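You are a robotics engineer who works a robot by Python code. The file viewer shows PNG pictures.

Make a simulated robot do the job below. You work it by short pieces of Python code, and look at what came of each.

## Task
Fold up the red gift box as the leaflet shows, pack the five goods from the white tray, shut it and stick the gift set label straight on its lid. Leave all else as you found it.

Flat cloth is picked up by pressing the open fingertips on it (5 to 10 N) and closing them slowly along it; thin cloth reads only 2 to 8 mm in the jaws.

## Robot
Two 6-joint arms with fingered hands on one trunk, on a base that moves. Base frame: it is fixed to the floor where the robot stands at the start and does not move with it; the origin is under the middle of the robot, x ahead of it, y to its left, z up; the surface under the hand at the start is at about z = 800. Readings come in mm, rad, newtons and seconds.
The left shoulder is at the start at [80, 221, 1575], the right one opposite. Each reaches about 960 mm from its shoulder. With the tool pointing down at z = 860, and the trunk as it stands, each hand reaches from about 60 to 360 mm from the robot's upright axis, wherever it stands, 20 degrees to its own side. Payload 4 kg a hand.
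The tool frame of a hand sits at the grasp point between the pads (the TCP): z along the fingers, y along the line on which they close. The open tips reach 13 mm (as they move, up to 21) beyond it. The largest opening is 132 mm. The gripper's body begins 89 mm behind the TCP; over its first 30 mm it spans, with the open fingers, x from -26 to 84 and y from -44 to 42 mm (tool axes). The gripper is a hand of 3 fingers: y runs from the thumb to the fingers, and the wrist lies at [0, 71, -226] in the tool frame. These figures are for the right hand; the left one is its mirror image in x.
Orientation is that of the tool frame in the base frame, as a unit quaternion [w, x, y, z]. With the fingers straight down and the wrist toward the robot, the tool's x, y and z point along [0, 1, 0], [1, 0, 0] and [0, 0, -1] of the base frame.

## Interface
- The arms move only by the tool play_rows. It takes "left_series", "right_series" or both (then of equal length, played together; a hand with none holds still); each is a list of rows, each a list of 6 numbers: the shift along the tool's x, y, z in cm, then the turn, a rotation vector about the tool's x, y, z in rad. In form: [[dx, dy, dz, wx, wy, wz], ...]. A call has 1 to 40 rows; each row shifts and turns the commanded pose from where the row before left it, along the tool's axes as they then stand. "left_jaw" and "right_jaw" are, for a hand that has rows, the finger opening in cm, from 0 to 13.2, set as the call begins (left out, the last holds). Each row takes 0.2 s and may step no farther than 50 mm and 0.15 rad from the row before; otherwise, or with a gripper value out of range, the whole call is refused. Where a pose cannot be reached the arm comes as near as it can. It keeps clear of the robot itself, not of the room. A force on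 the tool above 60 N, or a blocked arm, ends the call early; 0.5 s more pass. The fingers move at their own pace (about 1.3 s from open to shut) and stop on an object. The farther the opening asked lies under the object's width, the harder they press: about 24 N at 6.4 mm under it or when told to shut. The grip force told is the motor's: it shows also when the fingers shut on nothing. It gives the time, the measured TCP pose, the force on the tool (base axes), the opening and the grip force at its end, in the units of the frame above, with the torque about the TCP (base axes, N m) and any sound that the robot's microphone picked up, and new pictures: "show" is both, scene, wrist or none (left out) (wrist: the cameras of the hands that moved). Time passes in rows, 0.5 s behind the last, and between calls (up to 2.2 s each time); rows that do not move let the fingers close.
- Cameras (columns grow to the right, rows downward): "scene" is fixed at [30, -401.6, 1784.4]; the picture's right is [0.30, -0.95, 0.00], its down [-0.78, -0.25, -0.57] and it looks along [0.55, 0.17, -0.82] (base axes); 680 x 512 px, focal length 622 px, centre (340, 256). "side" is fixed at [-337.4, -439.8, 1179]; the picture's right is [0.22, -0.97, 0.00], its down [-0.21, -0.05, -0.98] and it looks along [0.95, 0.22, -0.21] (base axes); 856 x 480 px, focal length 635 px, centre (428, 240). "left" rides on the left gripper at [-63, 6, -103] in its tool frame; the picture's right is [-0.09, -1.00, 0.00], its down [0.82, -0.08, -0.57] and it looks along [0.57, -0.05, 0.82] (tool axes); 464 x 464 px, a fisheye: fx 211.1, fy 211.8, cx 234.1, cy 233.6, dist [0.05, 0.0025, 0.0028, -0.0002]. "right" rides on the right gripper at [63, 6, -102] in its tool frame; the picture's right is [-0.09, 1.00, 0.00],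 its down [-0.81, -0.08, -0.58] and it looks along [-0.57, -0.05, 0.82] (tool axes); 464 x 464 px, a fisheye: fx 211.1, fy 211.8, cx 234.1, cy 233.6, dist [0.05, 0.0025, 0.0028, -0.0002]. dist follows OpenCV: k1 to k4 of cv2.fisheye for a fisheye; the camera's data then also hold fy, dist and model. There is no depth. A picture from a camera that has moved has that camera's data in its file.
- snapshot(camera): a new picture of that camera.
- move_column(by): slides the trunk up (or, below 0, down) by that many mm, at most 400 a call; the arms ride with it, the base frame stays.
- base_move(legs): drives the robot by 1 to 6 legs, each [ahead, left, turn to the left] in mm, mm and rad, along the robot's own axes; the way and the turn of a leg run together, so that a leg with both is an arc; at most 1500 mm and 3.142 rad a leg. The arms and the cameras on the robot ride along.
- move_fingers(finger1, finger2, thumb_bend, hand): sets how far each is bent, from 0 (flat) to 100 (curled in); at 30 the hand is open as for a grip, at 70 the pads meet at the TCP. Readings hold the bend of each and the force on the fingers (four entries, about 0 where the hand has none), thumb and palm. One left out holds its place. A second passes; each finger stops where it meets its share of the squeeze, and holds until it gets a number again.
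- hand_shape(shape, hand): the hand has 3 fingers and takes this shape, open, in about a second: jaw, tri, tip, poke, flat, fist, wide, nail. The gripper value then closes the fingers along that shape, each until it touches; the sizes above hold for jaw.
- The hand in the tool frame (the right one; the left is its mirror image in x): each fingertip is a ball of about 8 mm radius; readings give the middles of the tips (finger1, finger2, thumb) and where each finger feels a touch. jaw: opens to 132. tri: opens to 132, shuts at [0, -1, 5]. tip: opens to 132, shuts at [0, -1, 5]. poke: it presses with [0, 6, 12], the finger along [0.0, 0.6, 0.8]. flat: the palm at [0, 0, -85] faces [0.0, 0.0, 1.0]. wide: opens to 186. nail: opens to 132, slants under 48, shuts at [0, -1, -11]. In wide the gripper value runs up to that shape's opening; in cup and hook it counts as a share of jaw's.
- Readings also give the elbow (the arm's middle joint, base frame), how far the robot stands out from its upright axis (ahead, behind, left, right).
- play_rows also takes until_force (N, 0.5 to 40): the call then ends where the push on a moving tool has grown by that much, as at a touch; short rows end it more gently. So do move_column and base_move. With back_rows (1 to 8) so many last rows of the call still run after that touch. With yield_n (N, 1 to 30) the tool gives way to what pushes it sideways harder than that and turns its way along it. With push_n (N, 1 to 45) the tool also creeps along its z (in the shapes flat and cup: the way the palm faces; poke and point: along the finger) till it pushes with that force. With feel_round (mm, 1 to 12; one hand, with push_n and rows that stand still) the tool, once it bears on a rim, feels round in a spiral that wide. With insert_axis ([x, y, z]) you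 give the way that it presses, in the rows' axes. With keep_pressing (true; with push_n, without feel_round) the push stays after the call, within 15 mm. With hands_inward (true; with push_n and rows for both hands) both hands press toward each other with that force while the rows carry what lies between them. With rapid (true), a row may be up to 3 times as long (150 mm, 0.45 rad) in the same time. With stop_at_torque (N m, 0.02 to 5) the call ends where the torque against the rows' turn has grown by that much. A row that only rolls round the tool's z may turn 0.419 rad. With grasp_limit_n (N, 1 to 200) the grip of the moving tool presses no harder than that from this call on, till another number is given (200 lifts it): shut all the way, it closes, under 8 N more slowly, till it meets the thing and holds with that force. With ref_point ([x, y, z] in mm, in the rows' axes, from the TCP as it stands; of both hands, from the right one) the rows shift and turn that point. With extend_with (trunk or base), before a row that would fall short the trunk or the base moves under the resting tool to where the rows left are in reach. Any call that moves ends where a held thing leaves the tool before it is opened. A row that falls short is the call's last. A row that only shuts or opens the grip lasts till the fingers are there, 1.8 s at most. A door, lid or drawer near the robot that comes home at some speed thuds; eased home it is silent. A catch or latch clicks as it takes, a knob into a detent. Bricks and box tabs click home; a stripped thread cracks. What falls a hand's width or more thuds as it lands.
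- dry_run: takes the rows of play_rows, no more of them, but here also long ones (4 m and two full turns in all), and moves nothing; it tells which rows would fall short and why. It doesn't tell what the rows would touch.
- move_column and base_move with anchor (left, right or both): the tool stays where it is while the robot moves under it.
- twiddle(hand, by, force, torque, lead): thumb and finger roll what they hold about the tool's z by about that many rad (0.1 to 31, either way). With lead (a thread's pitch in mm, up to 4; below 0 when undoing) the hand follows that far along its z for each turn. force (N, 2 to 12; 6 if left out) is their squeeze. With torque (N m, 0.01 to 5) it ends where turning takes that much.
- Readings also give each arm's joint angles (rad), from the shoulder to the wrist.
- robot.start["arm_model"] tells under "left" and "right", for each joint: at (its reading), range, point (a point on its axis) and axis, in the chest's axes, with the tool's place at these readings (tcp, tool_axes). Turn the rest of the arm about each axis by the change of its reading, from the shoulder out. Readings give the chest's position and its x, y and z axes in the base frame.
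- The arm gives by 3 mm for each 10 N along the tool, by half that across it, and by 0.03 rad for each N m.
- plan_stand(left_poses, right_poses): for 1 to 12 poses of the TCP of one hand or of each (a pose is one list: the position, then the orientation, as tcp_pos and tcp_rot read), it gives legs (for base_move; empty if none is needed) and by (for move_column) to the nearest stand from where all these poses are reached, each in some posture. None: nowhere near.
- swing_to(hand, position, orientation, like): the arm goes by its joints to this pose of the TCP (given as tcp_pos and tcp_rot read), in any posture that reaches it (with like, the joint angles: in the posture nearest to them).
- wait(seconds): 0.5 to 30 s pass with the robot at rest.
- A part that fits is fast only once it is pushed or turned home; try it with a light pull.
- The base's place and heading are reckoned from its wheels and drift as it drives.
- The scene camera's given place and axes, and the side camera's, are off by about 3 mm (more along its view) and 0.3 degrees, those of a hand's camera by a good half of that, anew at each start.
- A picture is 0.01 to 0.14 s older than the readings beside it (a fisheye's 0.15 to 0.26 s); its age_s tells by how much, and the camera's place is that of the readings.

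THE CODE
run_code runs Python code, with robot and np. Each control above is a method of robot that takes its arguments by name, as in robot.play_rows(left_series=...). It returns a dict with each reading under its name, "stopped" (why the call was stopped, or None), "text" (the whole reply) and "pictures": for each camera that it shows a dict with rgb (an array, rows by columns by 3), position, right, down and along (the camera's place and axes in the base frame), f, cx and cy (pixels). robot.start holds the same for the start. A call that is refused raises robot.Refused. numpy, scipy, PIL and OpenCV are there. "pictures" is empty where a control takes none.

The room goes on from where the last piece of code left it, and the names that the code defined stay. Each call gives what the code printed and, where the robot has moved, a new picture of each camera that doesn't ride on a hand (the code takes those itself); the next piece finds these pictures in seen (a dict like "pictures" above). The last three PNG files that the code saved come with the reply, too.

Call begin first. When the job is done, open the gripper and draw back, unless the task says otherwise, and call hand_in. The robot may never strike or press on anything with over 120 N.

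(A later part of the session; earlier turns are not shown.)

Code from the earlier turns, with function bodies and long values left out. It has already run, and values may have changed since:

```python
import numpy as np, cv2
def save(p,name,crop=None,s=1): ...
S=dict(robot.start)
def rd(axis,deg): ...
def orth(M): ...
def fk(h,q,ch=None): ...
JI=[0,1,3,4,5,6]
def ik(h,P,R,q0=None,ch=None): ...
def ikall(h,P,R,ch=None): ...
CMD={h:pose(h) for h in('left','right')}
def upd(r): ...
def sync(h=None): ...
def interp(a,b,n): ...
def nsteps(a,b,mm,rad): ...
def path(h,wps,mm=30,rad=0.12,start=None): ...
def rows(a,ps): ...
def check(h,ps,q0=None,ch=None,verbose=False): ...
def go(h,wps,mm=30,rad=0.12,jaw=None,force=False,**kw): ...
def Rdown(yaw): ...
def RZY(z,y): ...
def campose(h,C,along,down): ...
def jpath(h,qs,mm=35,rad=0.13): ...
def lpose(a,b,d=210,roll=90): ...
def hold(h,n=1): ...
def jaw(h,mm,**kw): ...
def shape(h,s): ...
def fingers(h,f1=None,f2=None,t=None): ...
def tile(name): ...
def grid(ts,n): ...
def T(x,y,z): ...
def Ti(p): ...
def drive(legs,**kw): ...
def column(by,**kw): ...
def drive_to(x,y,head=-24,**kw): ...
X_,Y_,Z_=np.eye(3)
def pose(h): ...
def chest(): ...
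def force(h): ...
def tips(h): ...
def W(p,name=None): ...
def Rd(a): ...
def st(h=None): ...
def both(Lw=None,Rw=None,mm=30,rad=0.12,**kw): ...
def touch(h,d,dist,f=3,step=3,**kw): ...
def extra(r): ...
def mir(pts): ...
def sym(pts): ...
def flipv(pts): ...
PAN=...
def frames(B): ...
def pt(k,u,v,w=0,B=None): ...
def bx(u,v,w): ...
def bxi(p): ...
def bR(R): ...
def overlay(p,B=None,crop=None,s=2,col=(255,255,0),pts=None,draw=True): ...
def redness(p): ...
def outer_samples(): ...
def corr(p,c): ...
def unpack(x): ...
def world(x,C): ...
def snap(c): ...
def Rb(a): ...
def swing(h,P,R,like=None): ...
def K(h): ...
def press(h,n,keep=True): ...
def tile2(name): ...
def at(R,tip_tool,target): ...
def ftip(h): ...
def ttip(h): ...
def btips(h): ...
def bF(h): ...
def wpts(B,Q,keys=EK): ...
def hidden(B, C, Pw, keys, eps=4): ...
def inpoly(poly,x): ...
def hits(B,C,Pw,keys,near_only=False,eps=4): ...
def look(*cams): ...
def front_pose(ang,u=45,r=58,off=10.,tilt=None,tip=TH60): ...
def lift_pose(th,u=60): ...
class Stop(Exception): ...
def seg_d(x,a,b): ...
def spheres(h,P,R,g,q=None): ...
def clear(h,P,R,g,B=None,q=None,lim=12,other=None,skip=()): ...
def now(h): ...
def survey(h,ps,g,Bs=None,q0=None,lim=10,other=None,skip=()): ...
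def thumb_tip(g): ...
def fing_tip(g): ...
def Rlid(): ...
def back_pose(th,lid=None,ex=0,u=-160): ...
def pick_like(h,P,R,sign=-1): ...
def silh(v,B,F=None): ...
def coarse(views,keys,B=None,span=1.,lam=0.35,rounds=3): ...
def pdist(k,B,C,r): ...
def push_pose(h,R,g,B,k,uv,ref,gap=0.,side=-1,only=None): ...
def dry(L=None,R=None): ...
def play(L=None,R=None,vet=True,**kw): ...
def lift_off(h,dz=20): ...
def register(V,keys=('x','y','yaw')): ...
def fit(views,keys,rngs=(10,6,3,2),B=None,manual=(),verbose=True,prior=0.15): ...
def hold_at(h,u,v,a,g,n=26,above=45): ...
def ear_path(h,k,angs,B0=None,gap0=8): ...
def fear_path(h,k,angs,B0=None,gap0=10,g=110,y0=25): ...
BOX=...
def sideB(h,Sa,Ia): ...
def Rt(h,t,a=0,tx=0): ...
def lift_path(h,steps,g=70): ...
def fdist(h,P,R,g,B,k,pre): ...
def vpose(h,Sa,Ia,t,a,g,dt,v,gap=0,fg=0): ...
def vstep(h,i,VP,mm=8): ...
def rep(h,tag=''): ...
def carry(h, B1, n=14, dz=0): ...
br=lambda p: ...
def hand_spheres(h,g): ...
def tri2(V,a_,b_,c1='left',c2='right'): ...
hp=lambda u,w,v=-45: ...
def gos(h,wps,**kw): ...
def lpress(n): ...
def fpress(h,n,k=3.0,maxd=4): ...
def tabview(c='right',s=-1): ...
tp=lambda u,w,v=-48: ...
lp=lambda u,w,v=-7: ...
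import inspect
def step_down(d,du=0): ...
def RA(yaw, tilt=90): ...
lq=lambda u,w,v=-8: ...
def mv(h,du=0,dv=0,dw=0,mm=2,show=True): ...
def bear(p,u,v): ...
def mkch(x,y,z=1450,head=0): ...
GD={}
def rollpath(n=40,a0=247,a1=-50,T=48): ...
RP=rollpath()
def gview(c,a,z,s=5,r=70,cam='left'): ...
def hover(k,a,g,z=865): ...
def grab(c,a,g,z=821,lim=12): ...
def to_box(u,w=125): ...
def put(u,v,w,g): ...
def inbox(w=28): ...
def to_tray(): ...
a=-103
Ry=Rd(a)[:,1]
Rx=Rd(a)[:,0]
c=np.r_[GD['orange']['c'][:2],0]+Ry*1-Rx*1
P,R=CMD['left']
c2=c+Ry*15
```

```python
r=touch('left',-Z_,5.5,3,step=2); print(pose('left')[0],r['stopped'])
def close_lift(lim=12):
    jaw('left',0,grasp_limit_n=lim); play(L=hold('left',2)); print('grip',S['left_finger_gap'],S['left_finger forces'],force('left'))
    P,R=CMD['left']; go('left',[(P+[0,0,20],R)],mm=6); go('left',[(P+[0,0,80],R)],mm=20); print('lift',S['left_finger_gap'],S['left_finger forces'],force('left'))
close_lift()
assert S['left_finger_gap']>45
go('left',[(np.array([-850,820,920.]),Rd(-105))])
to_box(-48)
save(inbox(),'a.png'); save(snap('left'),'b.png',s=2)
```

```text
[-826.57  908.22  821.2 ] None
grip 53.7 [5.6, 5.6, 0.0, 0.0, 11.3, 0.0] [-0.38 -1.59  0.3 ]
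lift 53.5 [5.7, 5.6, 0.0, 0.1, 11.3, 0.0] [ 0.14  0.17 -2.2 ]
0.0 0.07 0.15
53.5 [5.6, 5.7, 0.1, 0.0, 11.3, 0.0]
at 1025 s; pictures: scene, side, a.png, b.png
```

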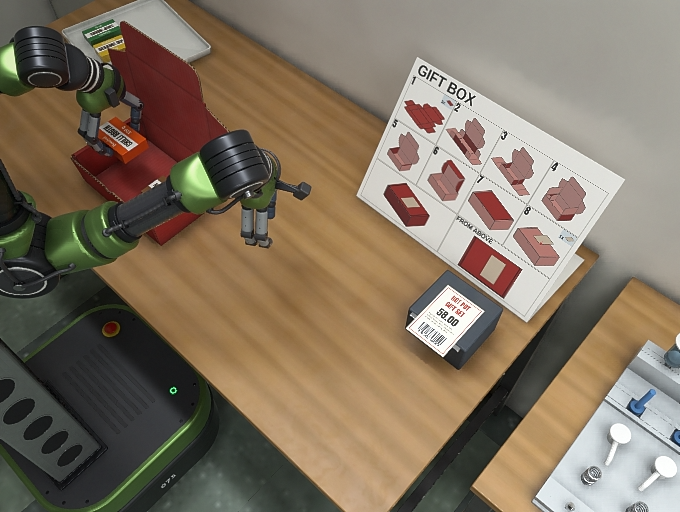

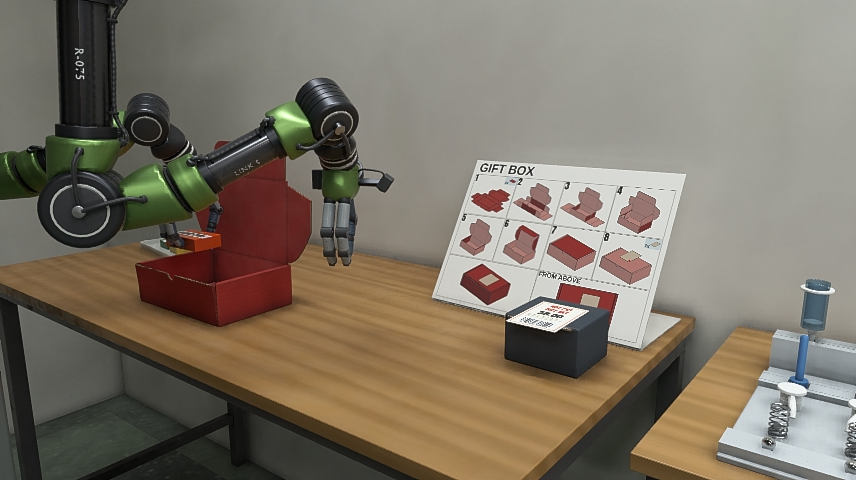

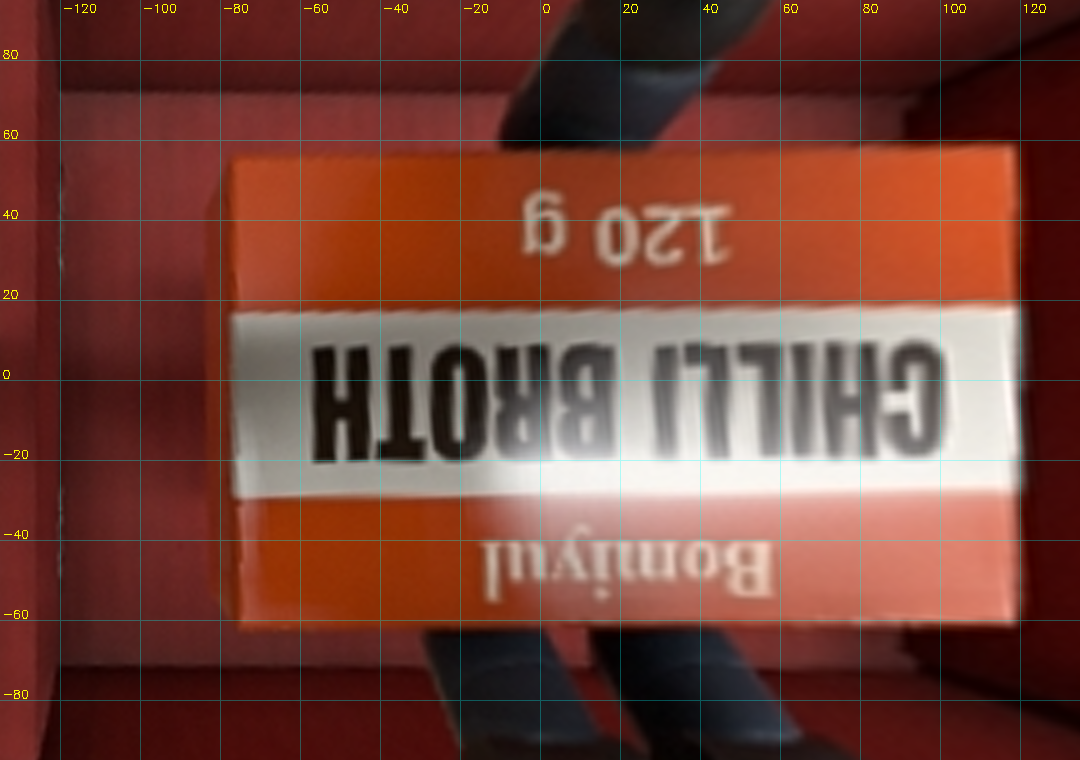

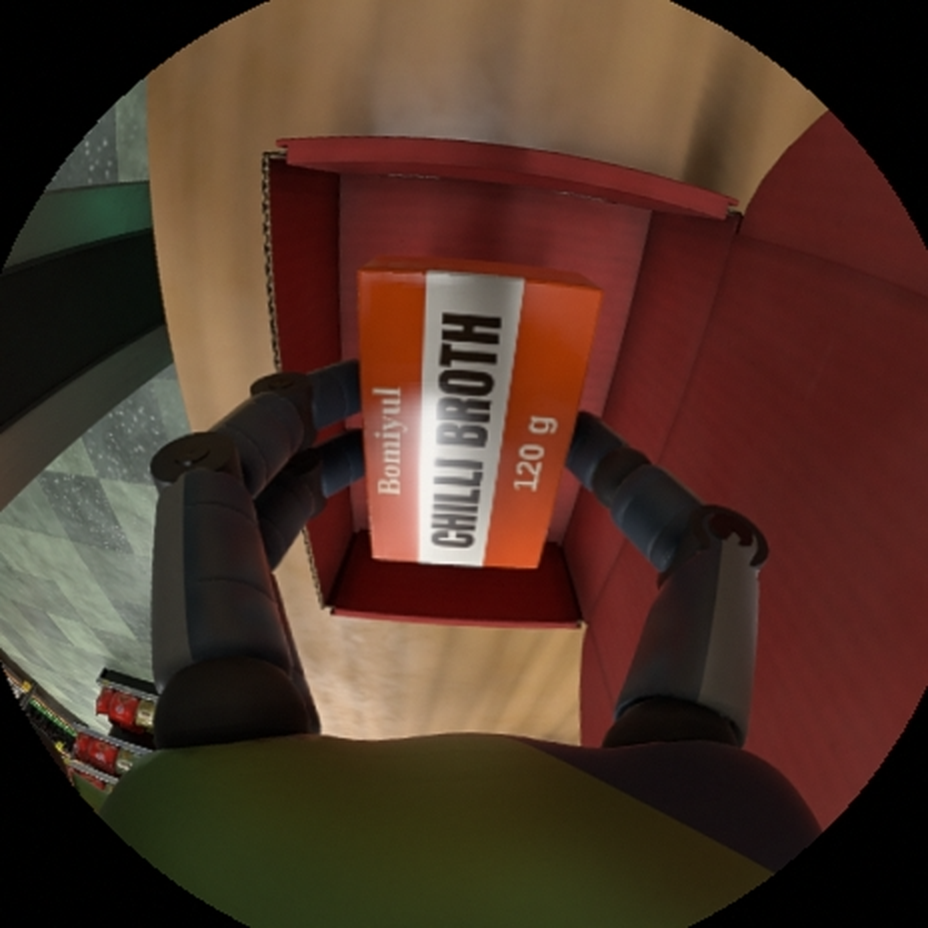

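```python
put(-49.5,0,22,68)
save(inbox(30),'b.png')
to_tray()
gos('left',[(np.array([-845,780,920.]),Rd(-100))])
print(check('left',[(np.array([-834.6,807,z]),Rd(-90)) for z in (900,860,820)]))
```

```text
>> stopped in row 10 (left hand): the force on the tool changed by as much as was asked; the commanded pose now lies on the row's line, as far along as the tool got []
set [-49.3   0.7  20. ] [-0.17  0.14 -0.1 ] True
67.3 [0.0, 0.0, 0.0, 0.0, 0.0, 0.0]
{'err': np.float64(0.0), 'margin': np.float64(0.07), 'jump': np.float64(0.23), 'q': array([ 0.2 ,  0.15,  0.  ,  1.5 ,  0.16, -0.97,  2.9 ])}
at 1047 s; pictures: scene, side, b.png
```

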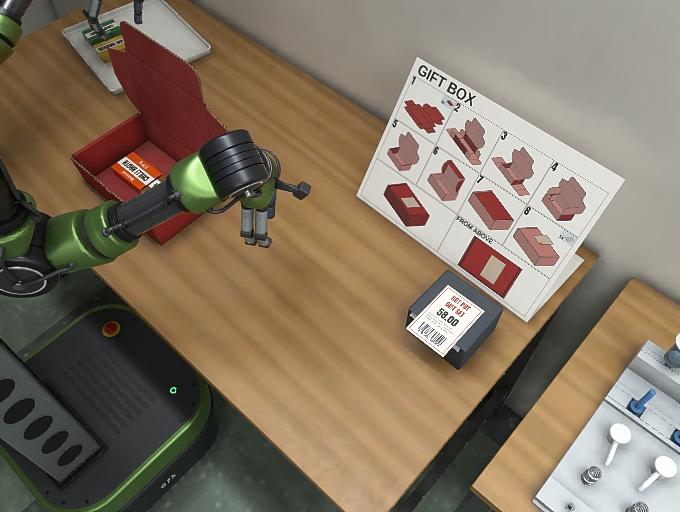

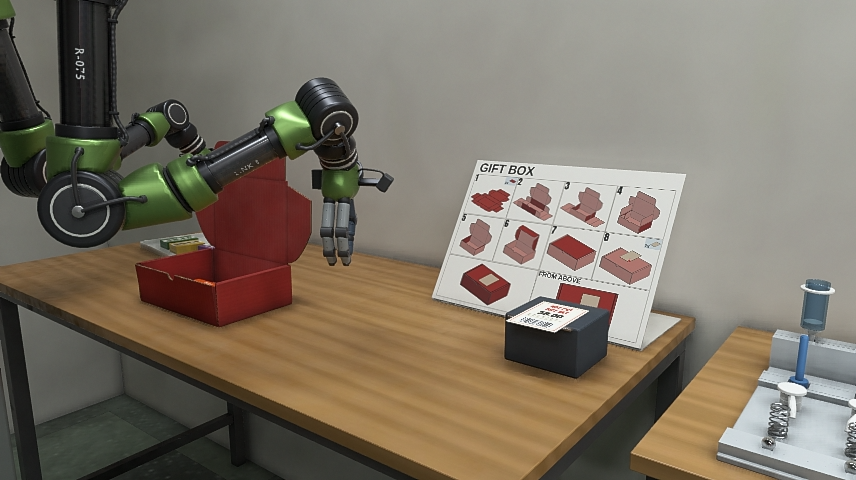

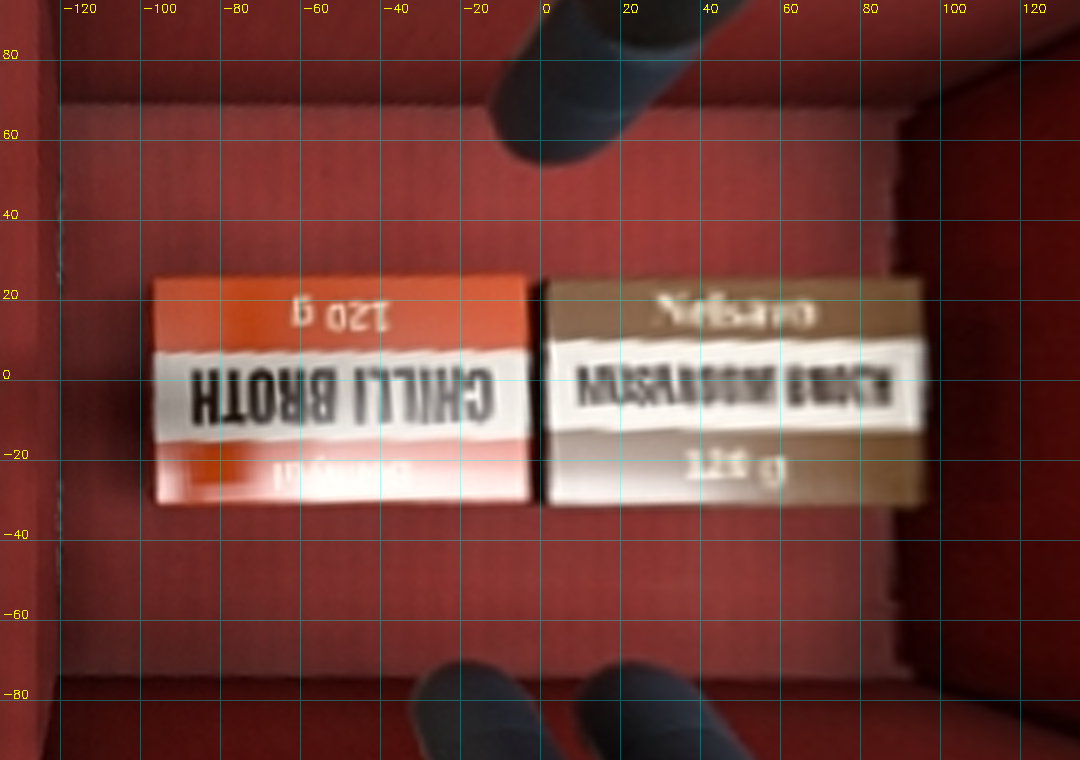

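```python
save(hover('purple',-91,74),'a.png'); print(S['left_joint angles'])
```

```text
[0.201, 0.155, 0.0, 1.632, 0.157, -1.108, 2.892]
at 1050 s; pictures: scene, side, a.png
```

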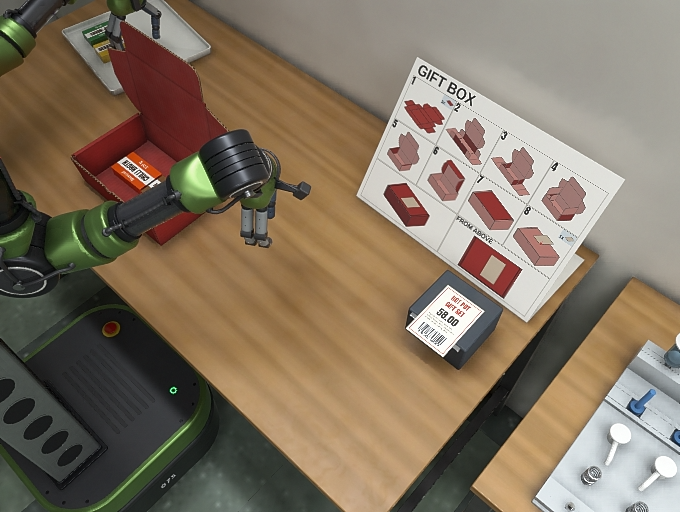

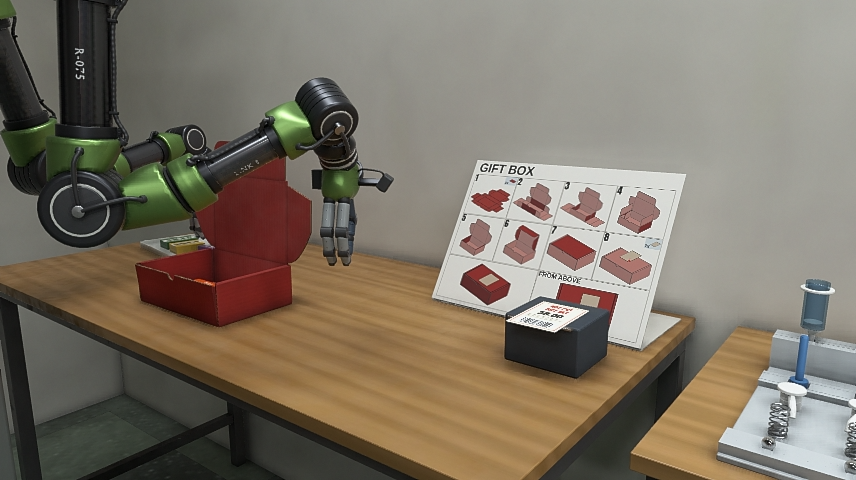

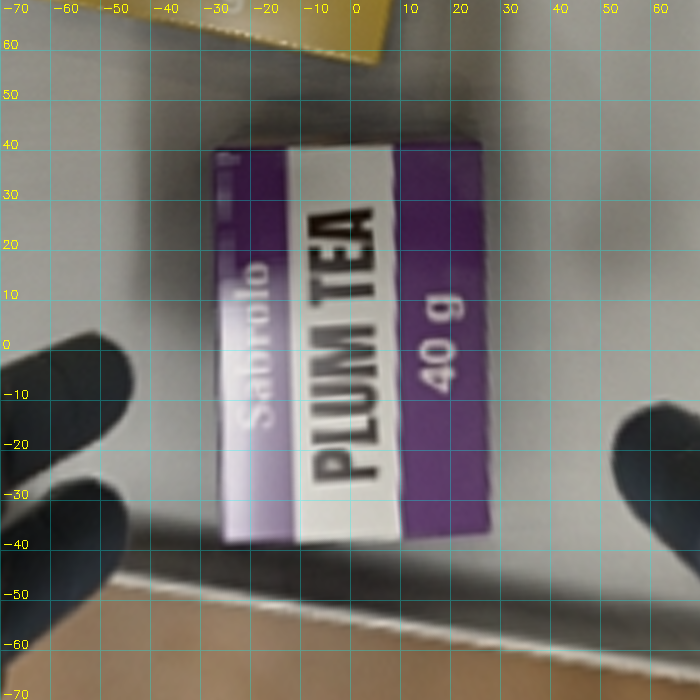

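```python
c=GD['purple']['c'][:2]-Rd(-91)[:2,0]*1.5
grab(c,-90.5,72,z=820,lim=9)
assert S['left_finger_gap']>45
go('left',[(np.array([-845,780,920.]),Rd(-100))])
to_box(-57)
put(-57,-1,48,67)
save(inbox(54),'b.png')
to_tray()
save(hover('yellow',-102,96),'a.png')
```

```text
down [-832.7  810.6  819.6] [-0.42 -0.29 -0.7 ]
grip 50.5 [4.2, 4.3, 0.0, 0.0, 8.2, 0.0] [ 0.2  -0.46  0.2 ]
lift 50.5 [4.2, 4.1, 0.0, 0.1, 8.3, 0.0] [-0.63 -0.06 -0.8 ]
0.0 0.07 0.15
50.0 [4.7, 3.8, 0.1, 0.0, 8.5, 0.0]
  >> stopped in row 10 (left hand): the force on the tool changed by as much as was asked; the commanded pose now lies on the row's line, as far along as the tool got []
set [-56.4  -1.9  43. ] [-0.2  -0.53 -0.6 ] True
65.9 [0.0, 0.1, 0.0, 0.0, 0.0, 0.1]
at 1098 s; pictures: scene, side, b.png, a.png
```

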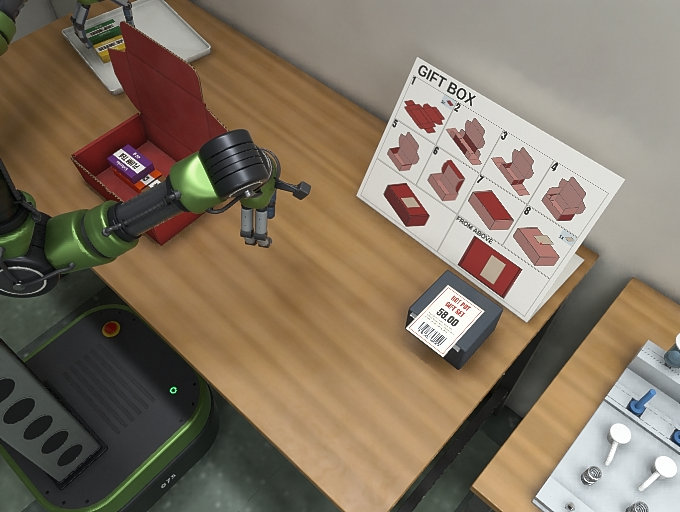

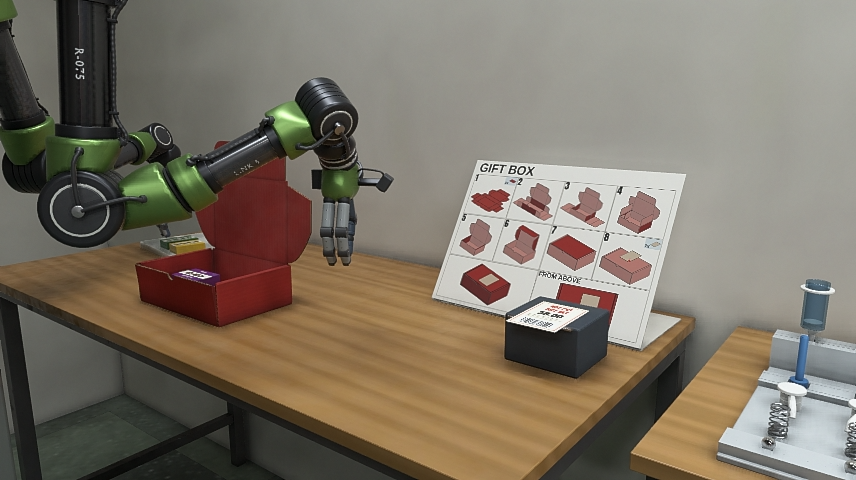

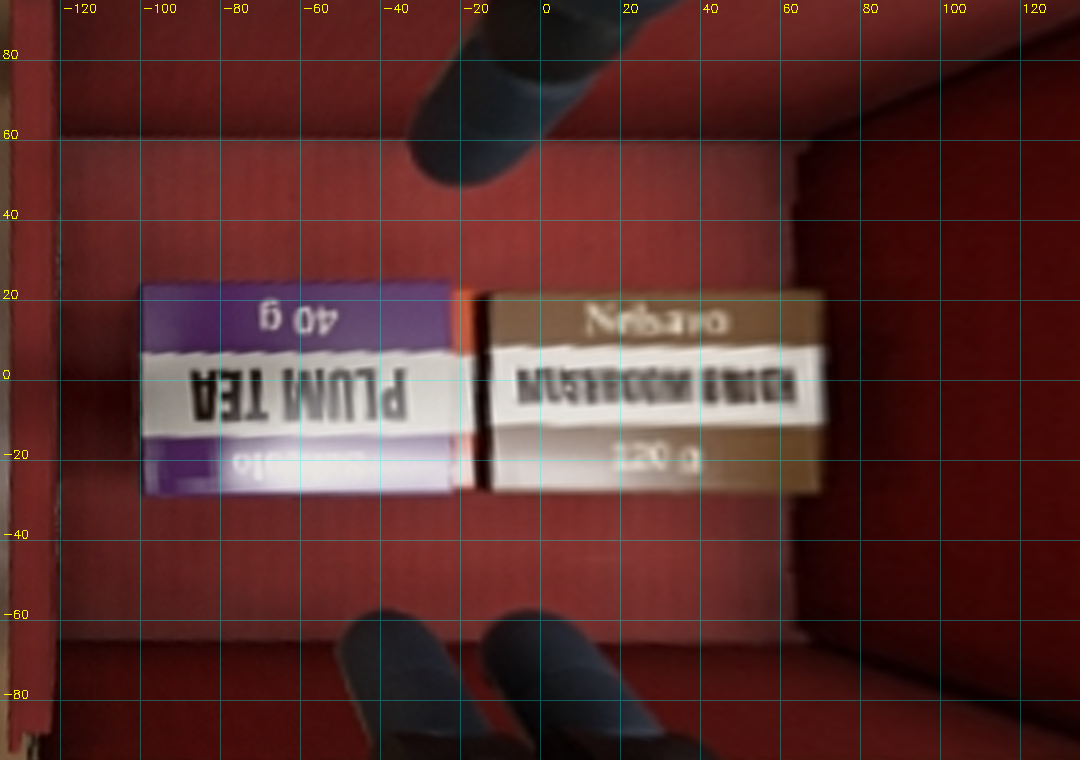

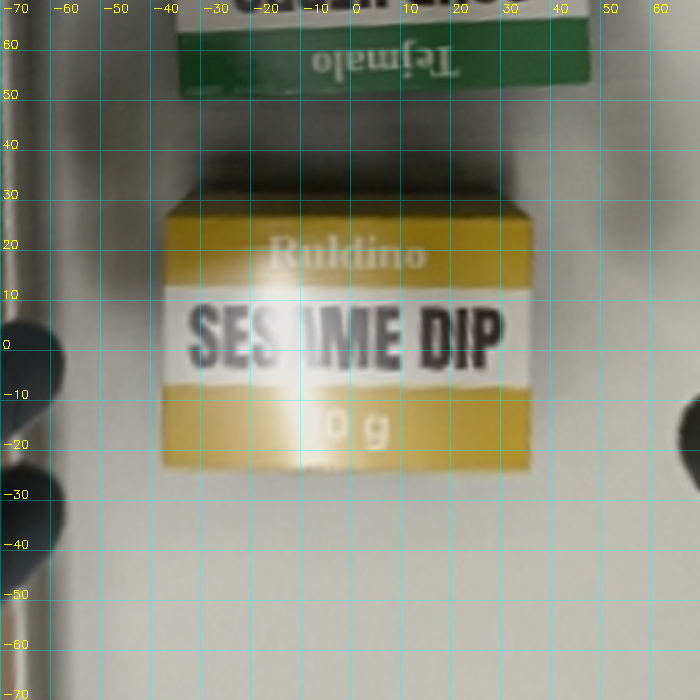

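```python
c=GD['yellow']['c'][:2]-Rd(-102)[:2,0]*1.5+Rd(-102)[:2,1]*0.5
grab(c,-102,88,z=820,lim=10)
assert S['left_finger_gap']>62
go('left',[(np.array([-880,720,925.]),Rd(-106))])
to_box(12)
put(12,-1,46,86)
save(inbox(54),'b.png')
to_tray()
save(hover('green',-99,104),'a.png')
```

```text
down [-923.8  783.5  819.5] [-0.31 -0.03  0.8 ]
grip 70.0 [4.8, 5.4, 0.0, 0.0, 9.9, 0.0] [ 0.48 -0.33 -0.7 ]
lift 70.0 [4.9, 5.3, 0.0, 0.0, 10.0, 0.1] [ 0.61  0.6  -1.3 ]
0.0 0.07 0.15
69.9 [4.7, 5.2, 0.1, 0.0, 9.8, 0.0]
  >> stopped in row 10 (left hand): the force on the tool changed by as much as was asked; the commanded pose now lies on the row's line, as far along as the tool got []
set [13.1  0.3 42. ] [ 0.72  1.09 -0.6 ] True
85.8 [0.1, 0.0, 0.0, 0.0, 0.1, 0.1]
at 1148 s; pictures: scene, side, b.png, a.png
```

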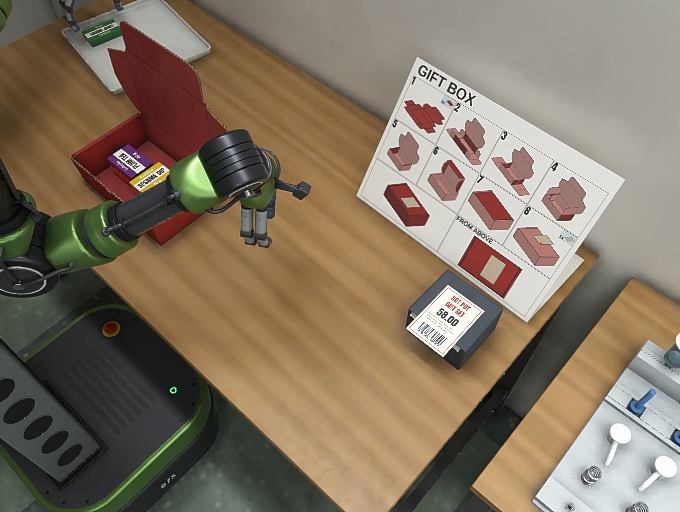

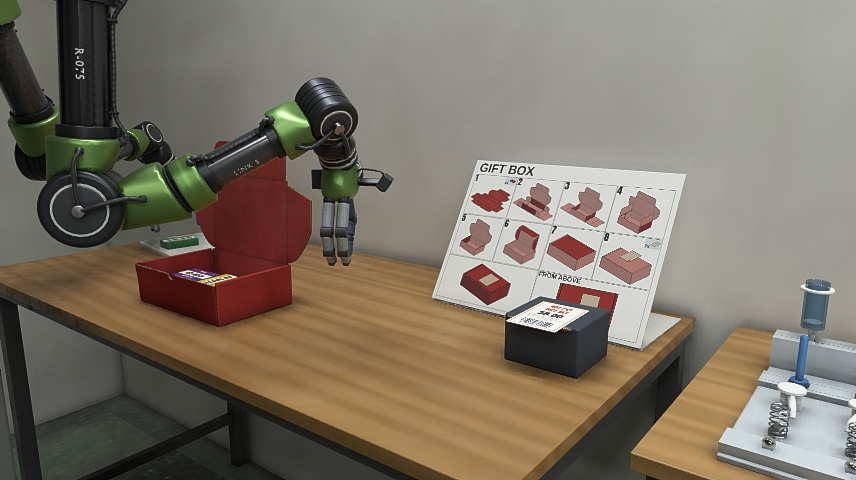

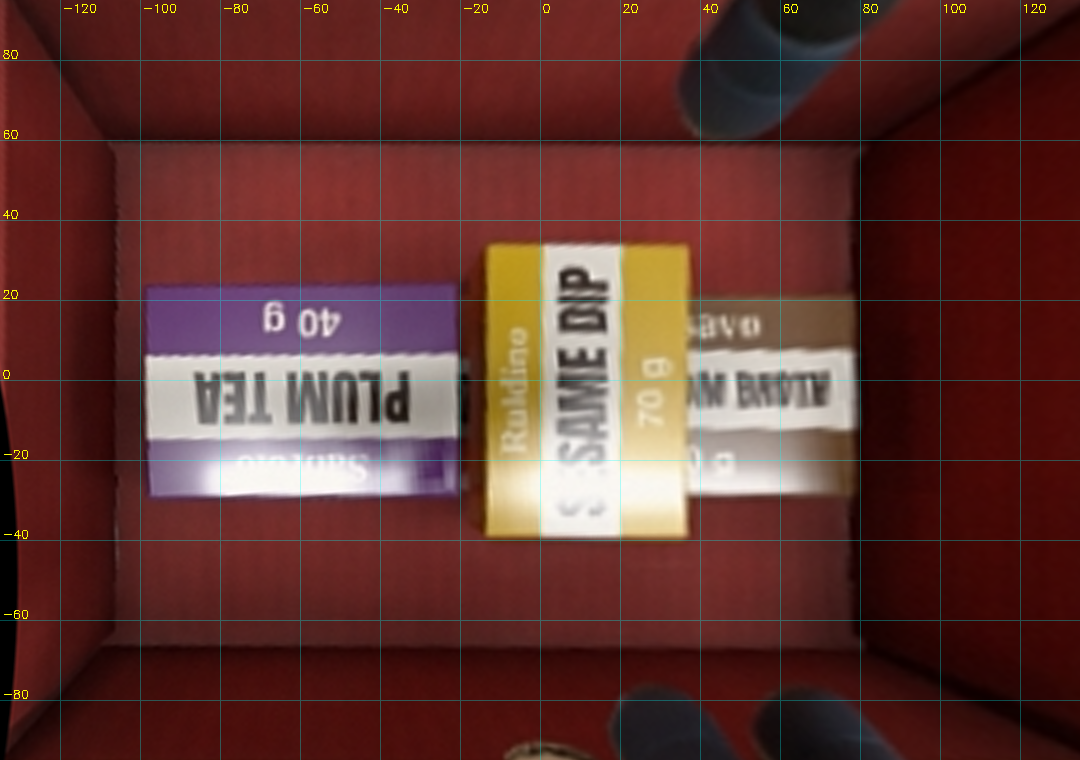

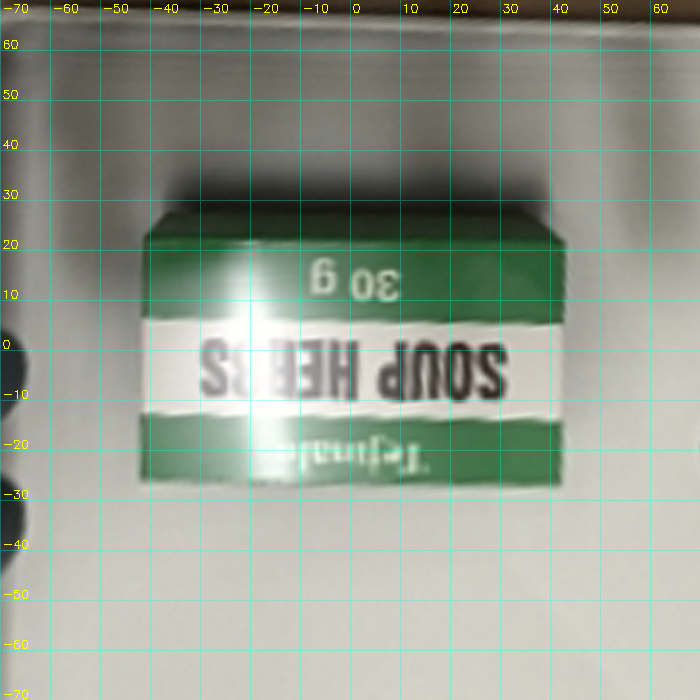

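```python
c=GD['green']['c'][:2]+Rd(-99)[:2,0]*2.0
grab(c,-99,98,z=819.5,lim=9)
assert S['left_finger_gap']>72
go('left',[(np.array([-920,720,925.]),Rd(-106))])
to_box(67)
put(67,-1,45,96)
gos('left',[(bx(30,-20,150),Rb(-90))])
save(inbox(52),'b.png')
```

```text
down [-996.4  805.8  819.4] [0.17 0.84 0.3 ]
grip 78.8 [4.6, 4.7, 0.0, 0.1, 9.0, 0.0] [0.41 1.06 0.2 ]
lift 78.8 [4.6, 4.6, 0.1, 0.0, 9.1, 0.1] [0.12 0.71 0.  ]
0.0 0.08 0.15
78.7 [4.5, 4.5, 0.0, 0.1, 9.0, 0.0]
  >> stopped in row 9 (left hand): the force on the tool changed by as much as was asked; the commanded pose now lies on the row's line, as far along as the tool got []
set [66.4 -1.  42. ] [-0.92  0.35 -0.1 ] True
95.4 [0.0, 0.0, 0.1, 0.0, 0.0, 0.0]
at 1184 s; pictures: scene, side, b.png
```

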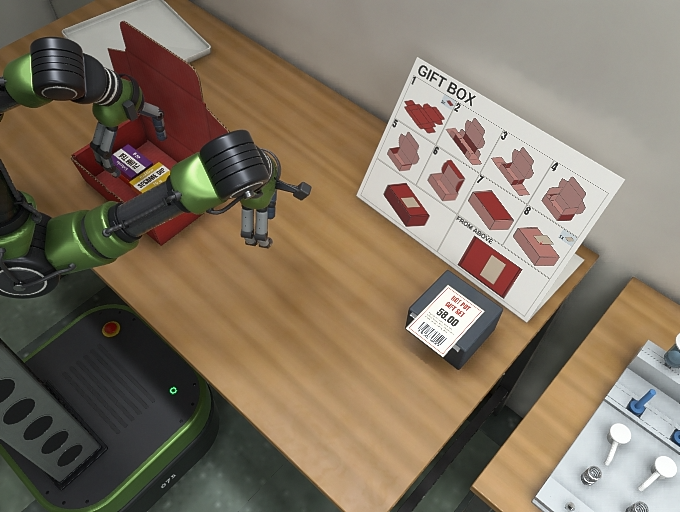

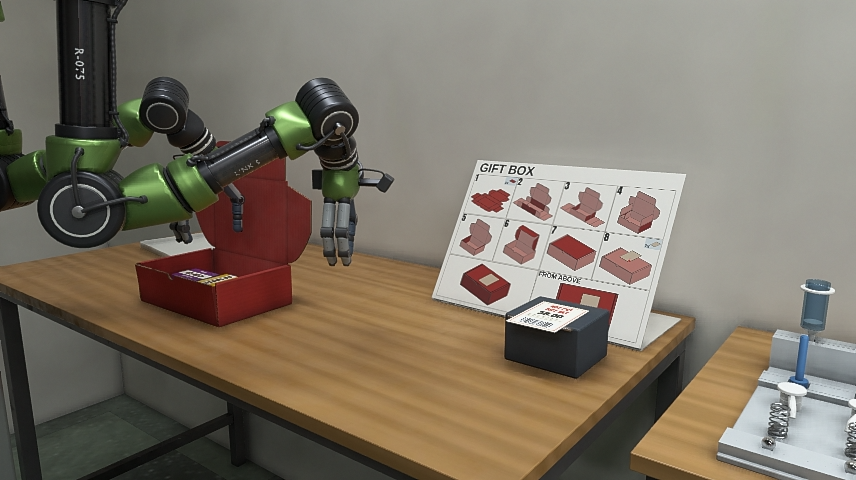

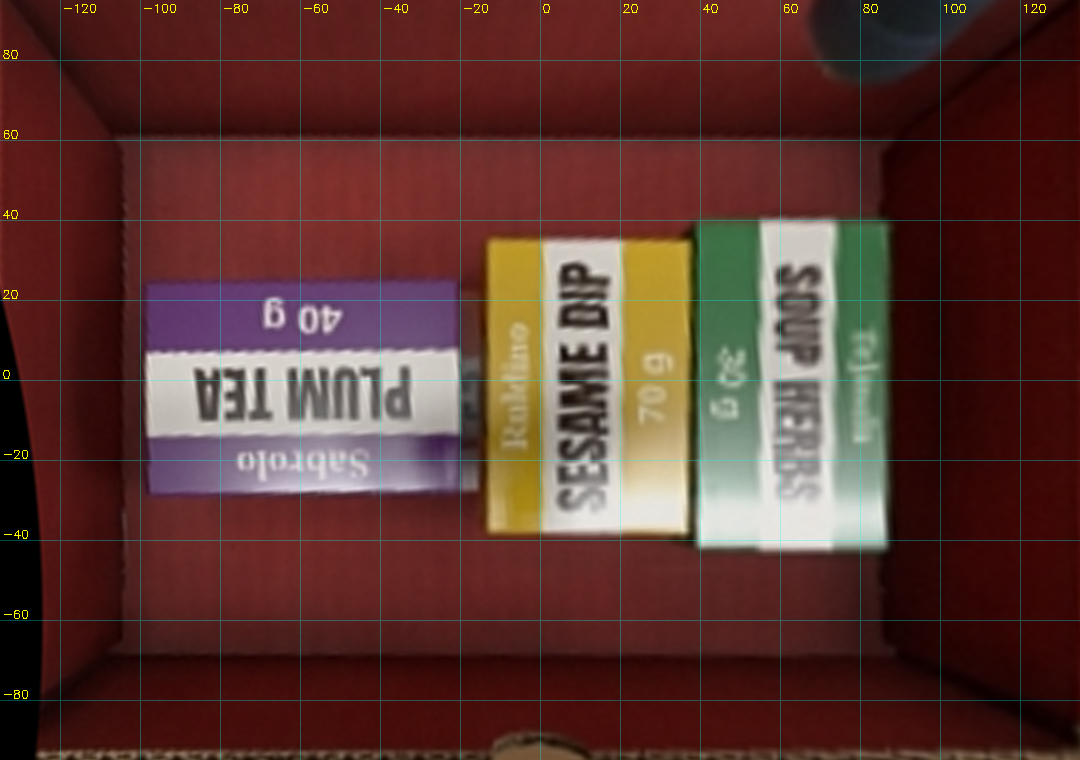

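```python
for k in ('B','lid','tuck','LR','LL','F','SR','IR'): print(k,PAN[k])
V=look('scene','side'); Bf=fit(list(V.values()),['x','y','yaw','F','B','lid'],(6,3,2))
print([bxi(pt('lid',0,v,0,Bf)).round(1) for v in (156,316)], bxi(pt('tuck',0,385,0,Bf)))
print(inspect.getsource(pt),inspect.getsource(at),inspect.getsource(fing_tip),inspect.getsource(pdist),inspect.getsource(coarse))
```

```text
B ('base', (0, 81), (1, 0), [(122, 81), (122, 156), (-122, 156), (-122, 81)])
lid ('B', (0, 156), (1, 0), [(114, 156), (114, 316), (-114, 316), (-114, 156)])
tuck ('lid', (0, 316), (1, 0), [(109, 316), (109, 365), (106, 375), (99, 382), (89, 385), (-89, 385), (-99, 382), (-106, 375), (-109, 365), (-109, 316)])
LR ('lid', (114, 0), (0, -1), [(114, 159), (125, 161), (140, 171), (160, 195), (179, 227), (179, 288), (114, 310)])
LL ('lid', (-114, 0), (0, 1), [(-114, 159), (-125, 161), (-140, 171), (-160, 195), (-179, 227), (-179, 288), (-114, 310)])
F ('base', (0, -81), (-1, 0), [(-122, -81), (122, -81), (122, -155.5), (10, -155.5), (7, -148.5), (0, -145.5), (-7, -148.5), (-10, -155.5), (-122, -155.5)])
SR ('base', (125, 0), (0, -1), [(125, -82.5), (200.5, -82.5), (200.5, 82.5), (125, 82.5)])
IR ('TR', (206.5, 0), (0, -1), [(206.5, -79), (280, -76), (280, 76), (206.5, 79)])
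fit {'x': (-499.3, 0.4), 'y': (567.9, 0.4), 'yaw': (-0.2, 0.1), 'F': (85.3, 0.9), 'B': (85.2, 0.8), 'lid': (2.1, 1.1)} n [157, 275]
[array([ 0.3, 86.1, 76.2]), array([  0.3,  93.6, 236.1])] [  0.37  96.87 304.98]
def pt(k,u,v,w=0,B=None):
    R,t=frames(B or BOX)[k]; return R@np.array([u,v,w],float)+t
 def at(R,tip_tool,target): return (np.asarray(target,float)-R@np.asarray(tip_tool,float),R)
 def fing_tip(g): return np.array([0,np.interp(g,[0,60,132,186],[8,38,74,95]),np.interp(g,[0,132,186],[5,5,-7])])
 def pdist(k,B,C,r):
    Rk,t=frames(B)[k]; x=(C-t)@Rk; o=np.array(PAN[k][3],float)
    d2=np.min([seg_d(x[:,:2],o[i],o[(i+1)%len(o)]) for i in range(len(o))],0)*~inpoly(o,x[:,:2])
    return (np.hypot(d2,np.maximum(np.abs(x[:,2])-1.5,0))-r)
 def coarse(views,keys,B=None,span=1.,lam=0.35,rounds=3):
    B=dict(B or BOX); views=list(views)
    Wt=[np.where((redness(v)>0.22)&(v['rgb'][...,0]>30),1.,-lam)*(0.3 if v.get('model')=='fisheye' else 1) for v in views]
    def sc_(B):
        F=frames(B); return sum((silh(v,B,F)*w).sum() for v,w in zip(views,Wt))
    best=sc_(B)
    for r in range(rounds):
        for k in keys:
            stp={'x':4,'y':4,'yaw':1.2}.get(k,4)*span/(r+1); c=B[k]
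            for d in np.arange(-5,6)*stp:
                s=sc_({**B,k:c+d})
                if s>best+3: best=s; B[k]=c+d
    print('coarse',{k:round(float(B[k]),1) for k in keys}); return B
at 1184 s; pictures: none, as the robot has not moved
```

```python
BOX.update(x=-499,y=568.5,yaw=0,F=85.3,B=86,lid=1.3); ub=rd(Z_,BOX['yaw'])
def Rwork(h,zeta,down=0):
    s=1 if h=='right' else -1
    z=np.array([s*np.cos(np.radians(zeta))*np.cos(np.radians(down)),np.sin(np.radians(zeta))*np.cos(np.radians(down)),-np.sin(np.radians(down))])
    y=np.array([s*np.cos(np.radians(zeta-90)),np.sin(np.radians(zeta-90)),0])
    return bR(RZY(z,y))
def flap_pose(h,th,gap=0,g=40,sd=50,z0=160,z1=135,down=15,l=100):
    s=1 if h=='right' else -1; k='LR' if s>0 else 'LL'; B={**BOX,k:th}
    R=Rwork(h,z0+(z1-z0)*th/130,down)
    return push_pose(h,R,g,B,k,(s*(114+sd),156+l),fing_tip(g),gap,side=-1,only=('fa','fb')),B
def hold_pose(h,u,l=156):
    return pt('lid',u,156+l,0),bR(rd(X_,-2.7)@Rd(-90))
for (x,y,z) in ((-400,170,1540),(-400,120,1540),(-350,150,1500),(-450,150,1540)):
    ch=mkch(x,y,z); print(x,y,z)
    P,R=hold_pose('left',45)
    for dz in (0,100): print('  L',[(q[JI].round(1).tolist(),round(float(m),2)) for q,e,m in ikall('left',P+[0,0,dz],R,ch) if q[5]<0])
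    for th in (0,65,130):
        (P,R),B=flap_pose('right',th)
        print('  R',th,[(q[JI].round(1).tolist(),round(float(m),2)) for q,e,m in ikall('right',P,R,ch)])
```

```text
-400 170 1540
  L [([-0.4, 0.1, 1.9, -0.3, -1.4, -2.7], 0.28)]
  L [([-0.4, 0.2, 2.1, -0.3, -1.6, -2.8], 0.2)]
  R 0 [([0.2, 0.1, 1.2, -2.0, 2.0, 2.9], 0.0), ([0.2, 0.1, 1.2, 1.2, -2.0, -0.3], 0.0)]
  R 65 [([0.1, -0.2, 1.5, -1.8, 1.8, 3.0], 0.01), ([0.1, -0.2, 1.5, 1.3, -1.8, -0.2], 0.23)]
  R 130 [([-0.2, -0.3, 1.6, 1.4, -1.3, -0.1], 0.71)]
-400 120 1540
  L [([-0.4, 0.2, 1.7, -0.2, -1.3, -2.8], 0.24)]
  L [([-0.4, 0.3, 1.9, -0.2, -1.6, -2.8], 0.18)]
  R 0 [([0.2, 0.3, 0.9, -2.0, 2.0, 2.8], 0.03), ([0.2, 0.3, 0.9, 1.2, -2.0, -0.3], 0.03)]
  R 65 [([0.1, -0.0, 1.3, -1.8, 1.8, 3.0], 0.01), ([0.1, -0.0, 1.3, 1.3, -1.8, -0.1], 0.24)]
  R 130 [([-0.1, -0.2, 1.5, 1.4, -1.3, -0.1], 0.68)]
-350 150 1500
  L [([-0.3, 0.1, 2.0, -0.2, -1.4, -2.9], 0.13)]
  L [([-0.3, 0.2, 2.1, -0.2, -1.7, -2.9], 0.08)]
  R 0 [([0.0, 0.1, 1.3, 1.3, -1.9, -0.1], 0.07)]
  R 65 [([-0.0, -0.2, 1.6, 1.4, -1.6, 0.0], 0.36)]
  R 130 [([-0.3, -0.3, 1.7, 1.4, -1.2, 0.1], 0.86)]
-450 150 1540
  L [([-0.5, 0.2, 1.8, -0.3, -1.4, -2.6], 0.36)]
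  L [([-0.5, 0.3, 1.9, -0.3, -1.6, -2.7], 0.28)]
  R 0 []
  R 65 [([0.3, -0.1, 1.4, 1.2, -1.9, -0.2], 0.09), ([0.3, -0.1, 1.4, -1.9, 1.9, 2.9], 0.05)]
  R 130 [([0.0, -0.3, 1.5, 1.4, -1.5, -0.1], 0.52)]
at 1184 s; pictures: none, as the robot has not moved
```

```python
gos('left',[(bx(0,-40,160),Rb(-90))],jaw=44,grasp_limit_n=200)
column(120)
drive_to(-385,130)
print(bxi(pose('left')[0]),bxi(pose('right')[0]))
FP=lambda h,th,gap=0: flap_pose(h,th,gap,z0=152)
(P,R),_=FP('right',0,12)
pre=(P+ub@np.array([60,0,20.]),R)
q1=pick_like('right',*pre); print(q1.round(2),np.round(S['right_joint angles'],2))
ps=path('right',[pre],40,0.25); survey('right',ps,40,lim=40,other=now('left'))
```

```text
None [] [423.4, 385.2, 1540.4]
None [] [277.6, 299.9, -0.416] [-386.88  131.62    0.  ]
[ 137.06 -140.84  280.1 ] [464.28 -77.47 261.6 ]
[ 0.26  0.18  0.    1.13  1.23 -1.97 -0.21] [ 0.65 -0.22  0.    2.27  0.65 -1.7   2.17]
0 [439. -61. 255.] e0 m0.32 [ 0.6 -0.3  2.2  0.8 -1.6  2. ] {}
1 [414. -45. 249.] e0 m0.36 [ 0.6 -0.3  2.2  0.9 -1.6  1.7] {}
2 [390. -28. 242.] e0 m0.42 [ 0.6 -0.3  2.1  1.1 -1.6  1.5] {}
3 [365. -12. 236.] e0 m0.40 [ 0.6 -0.3  2.1  1.2 -1.6  1.3] {}
4 [340.   4. 229.] e0 m0.35 [ 0.5 -0.3  2.   1.3 -1.7  1. ] {}
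5 [315.  21. 223.] e0 m0.29 [ 0.5 -0.2  1.8  1.3 -1.7  0.8] {}
6 [290.  37. 216.] e0 m0.21 [ 0.5 -0.2  1.7  1.4 -1.8  0.6] {}
7 [265.  54. 209.] e0 m0.14 [ 0.4 -0.1  1.5  1.3 -1.9  0.3] {}
8 [240.  70. 203.] e0 m0.08 [ 0.3  0.   1.3  1.3 -1.9  0.1] {}
9 [215.  86. 196.] e0 m0.04 [ 0.3  0.2  1.1  1.2 -2.  -0.2] {'fa3-LR': 39.1, 't2-LR': 25.7}
at 1189 s; pictures: scene, side
```

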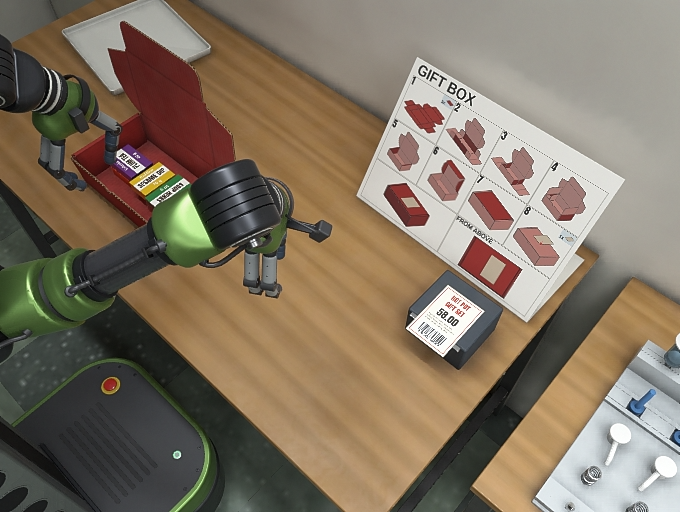

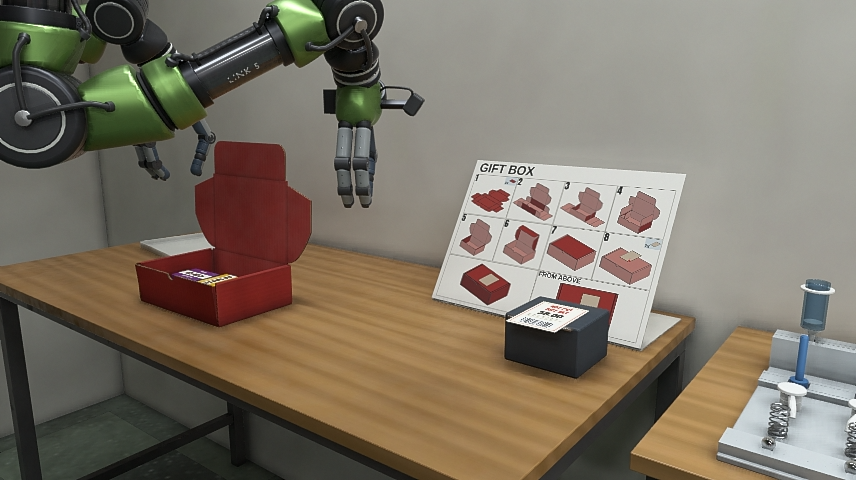

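```python
FP=lambda h,th,gap=0: flap_pose(h,th,gap,z0=147)
(P,R),_=FP('right',0,12); pre=(P+ub@np.array([55,0,0.]),R)
gos('right',[pre],jaw=40,grasp_limit_n=200)
PH,RH=hold_pose('left',45); up=-RH[:,2]
ps=path('left',[(bx(60,-40,345),RH),(PH+up*105,RH)]); print(check('left',ps))
gos('left',[(bx(60,-40,345),RH),(PH+up*105,RH)])
V=look(); print(S['left_finger_gap'])
a=fit([V['left']],['x','y','yaw','lid'],(10,6,3,2)); b=fit([V['right']],['x','y','yaw','lid'],(10,6,3,2))
save(np.hstack([overlay(br(V['left']),BOX,s=2),overlay(br(V['right']),BOX,s=2)]),'b.png')
```

```text
{'err': np.float64(0.0), 'margin': np.float64(0.15), 'jump': np.float64(0.1), 'q': array([-0.37,  0.27,  0.  ,  1.95, -0.22, -1.6 , -2.85])}
45.6
fit {'x': (-503.1, 0.3), 'y': (569.9, 0.3), 'yaw': (0.2, 0.1), 'lid': (1.1, 0.1)} n [204]
fit {'x': (-500.1, 0.4), 'y': (572.4, 0.4), 'yaw': (-0.6, 0.2), 'lid': (1.3, 0.2)} n [217]
at 1197 s; pictures: scene, side, b.png
```

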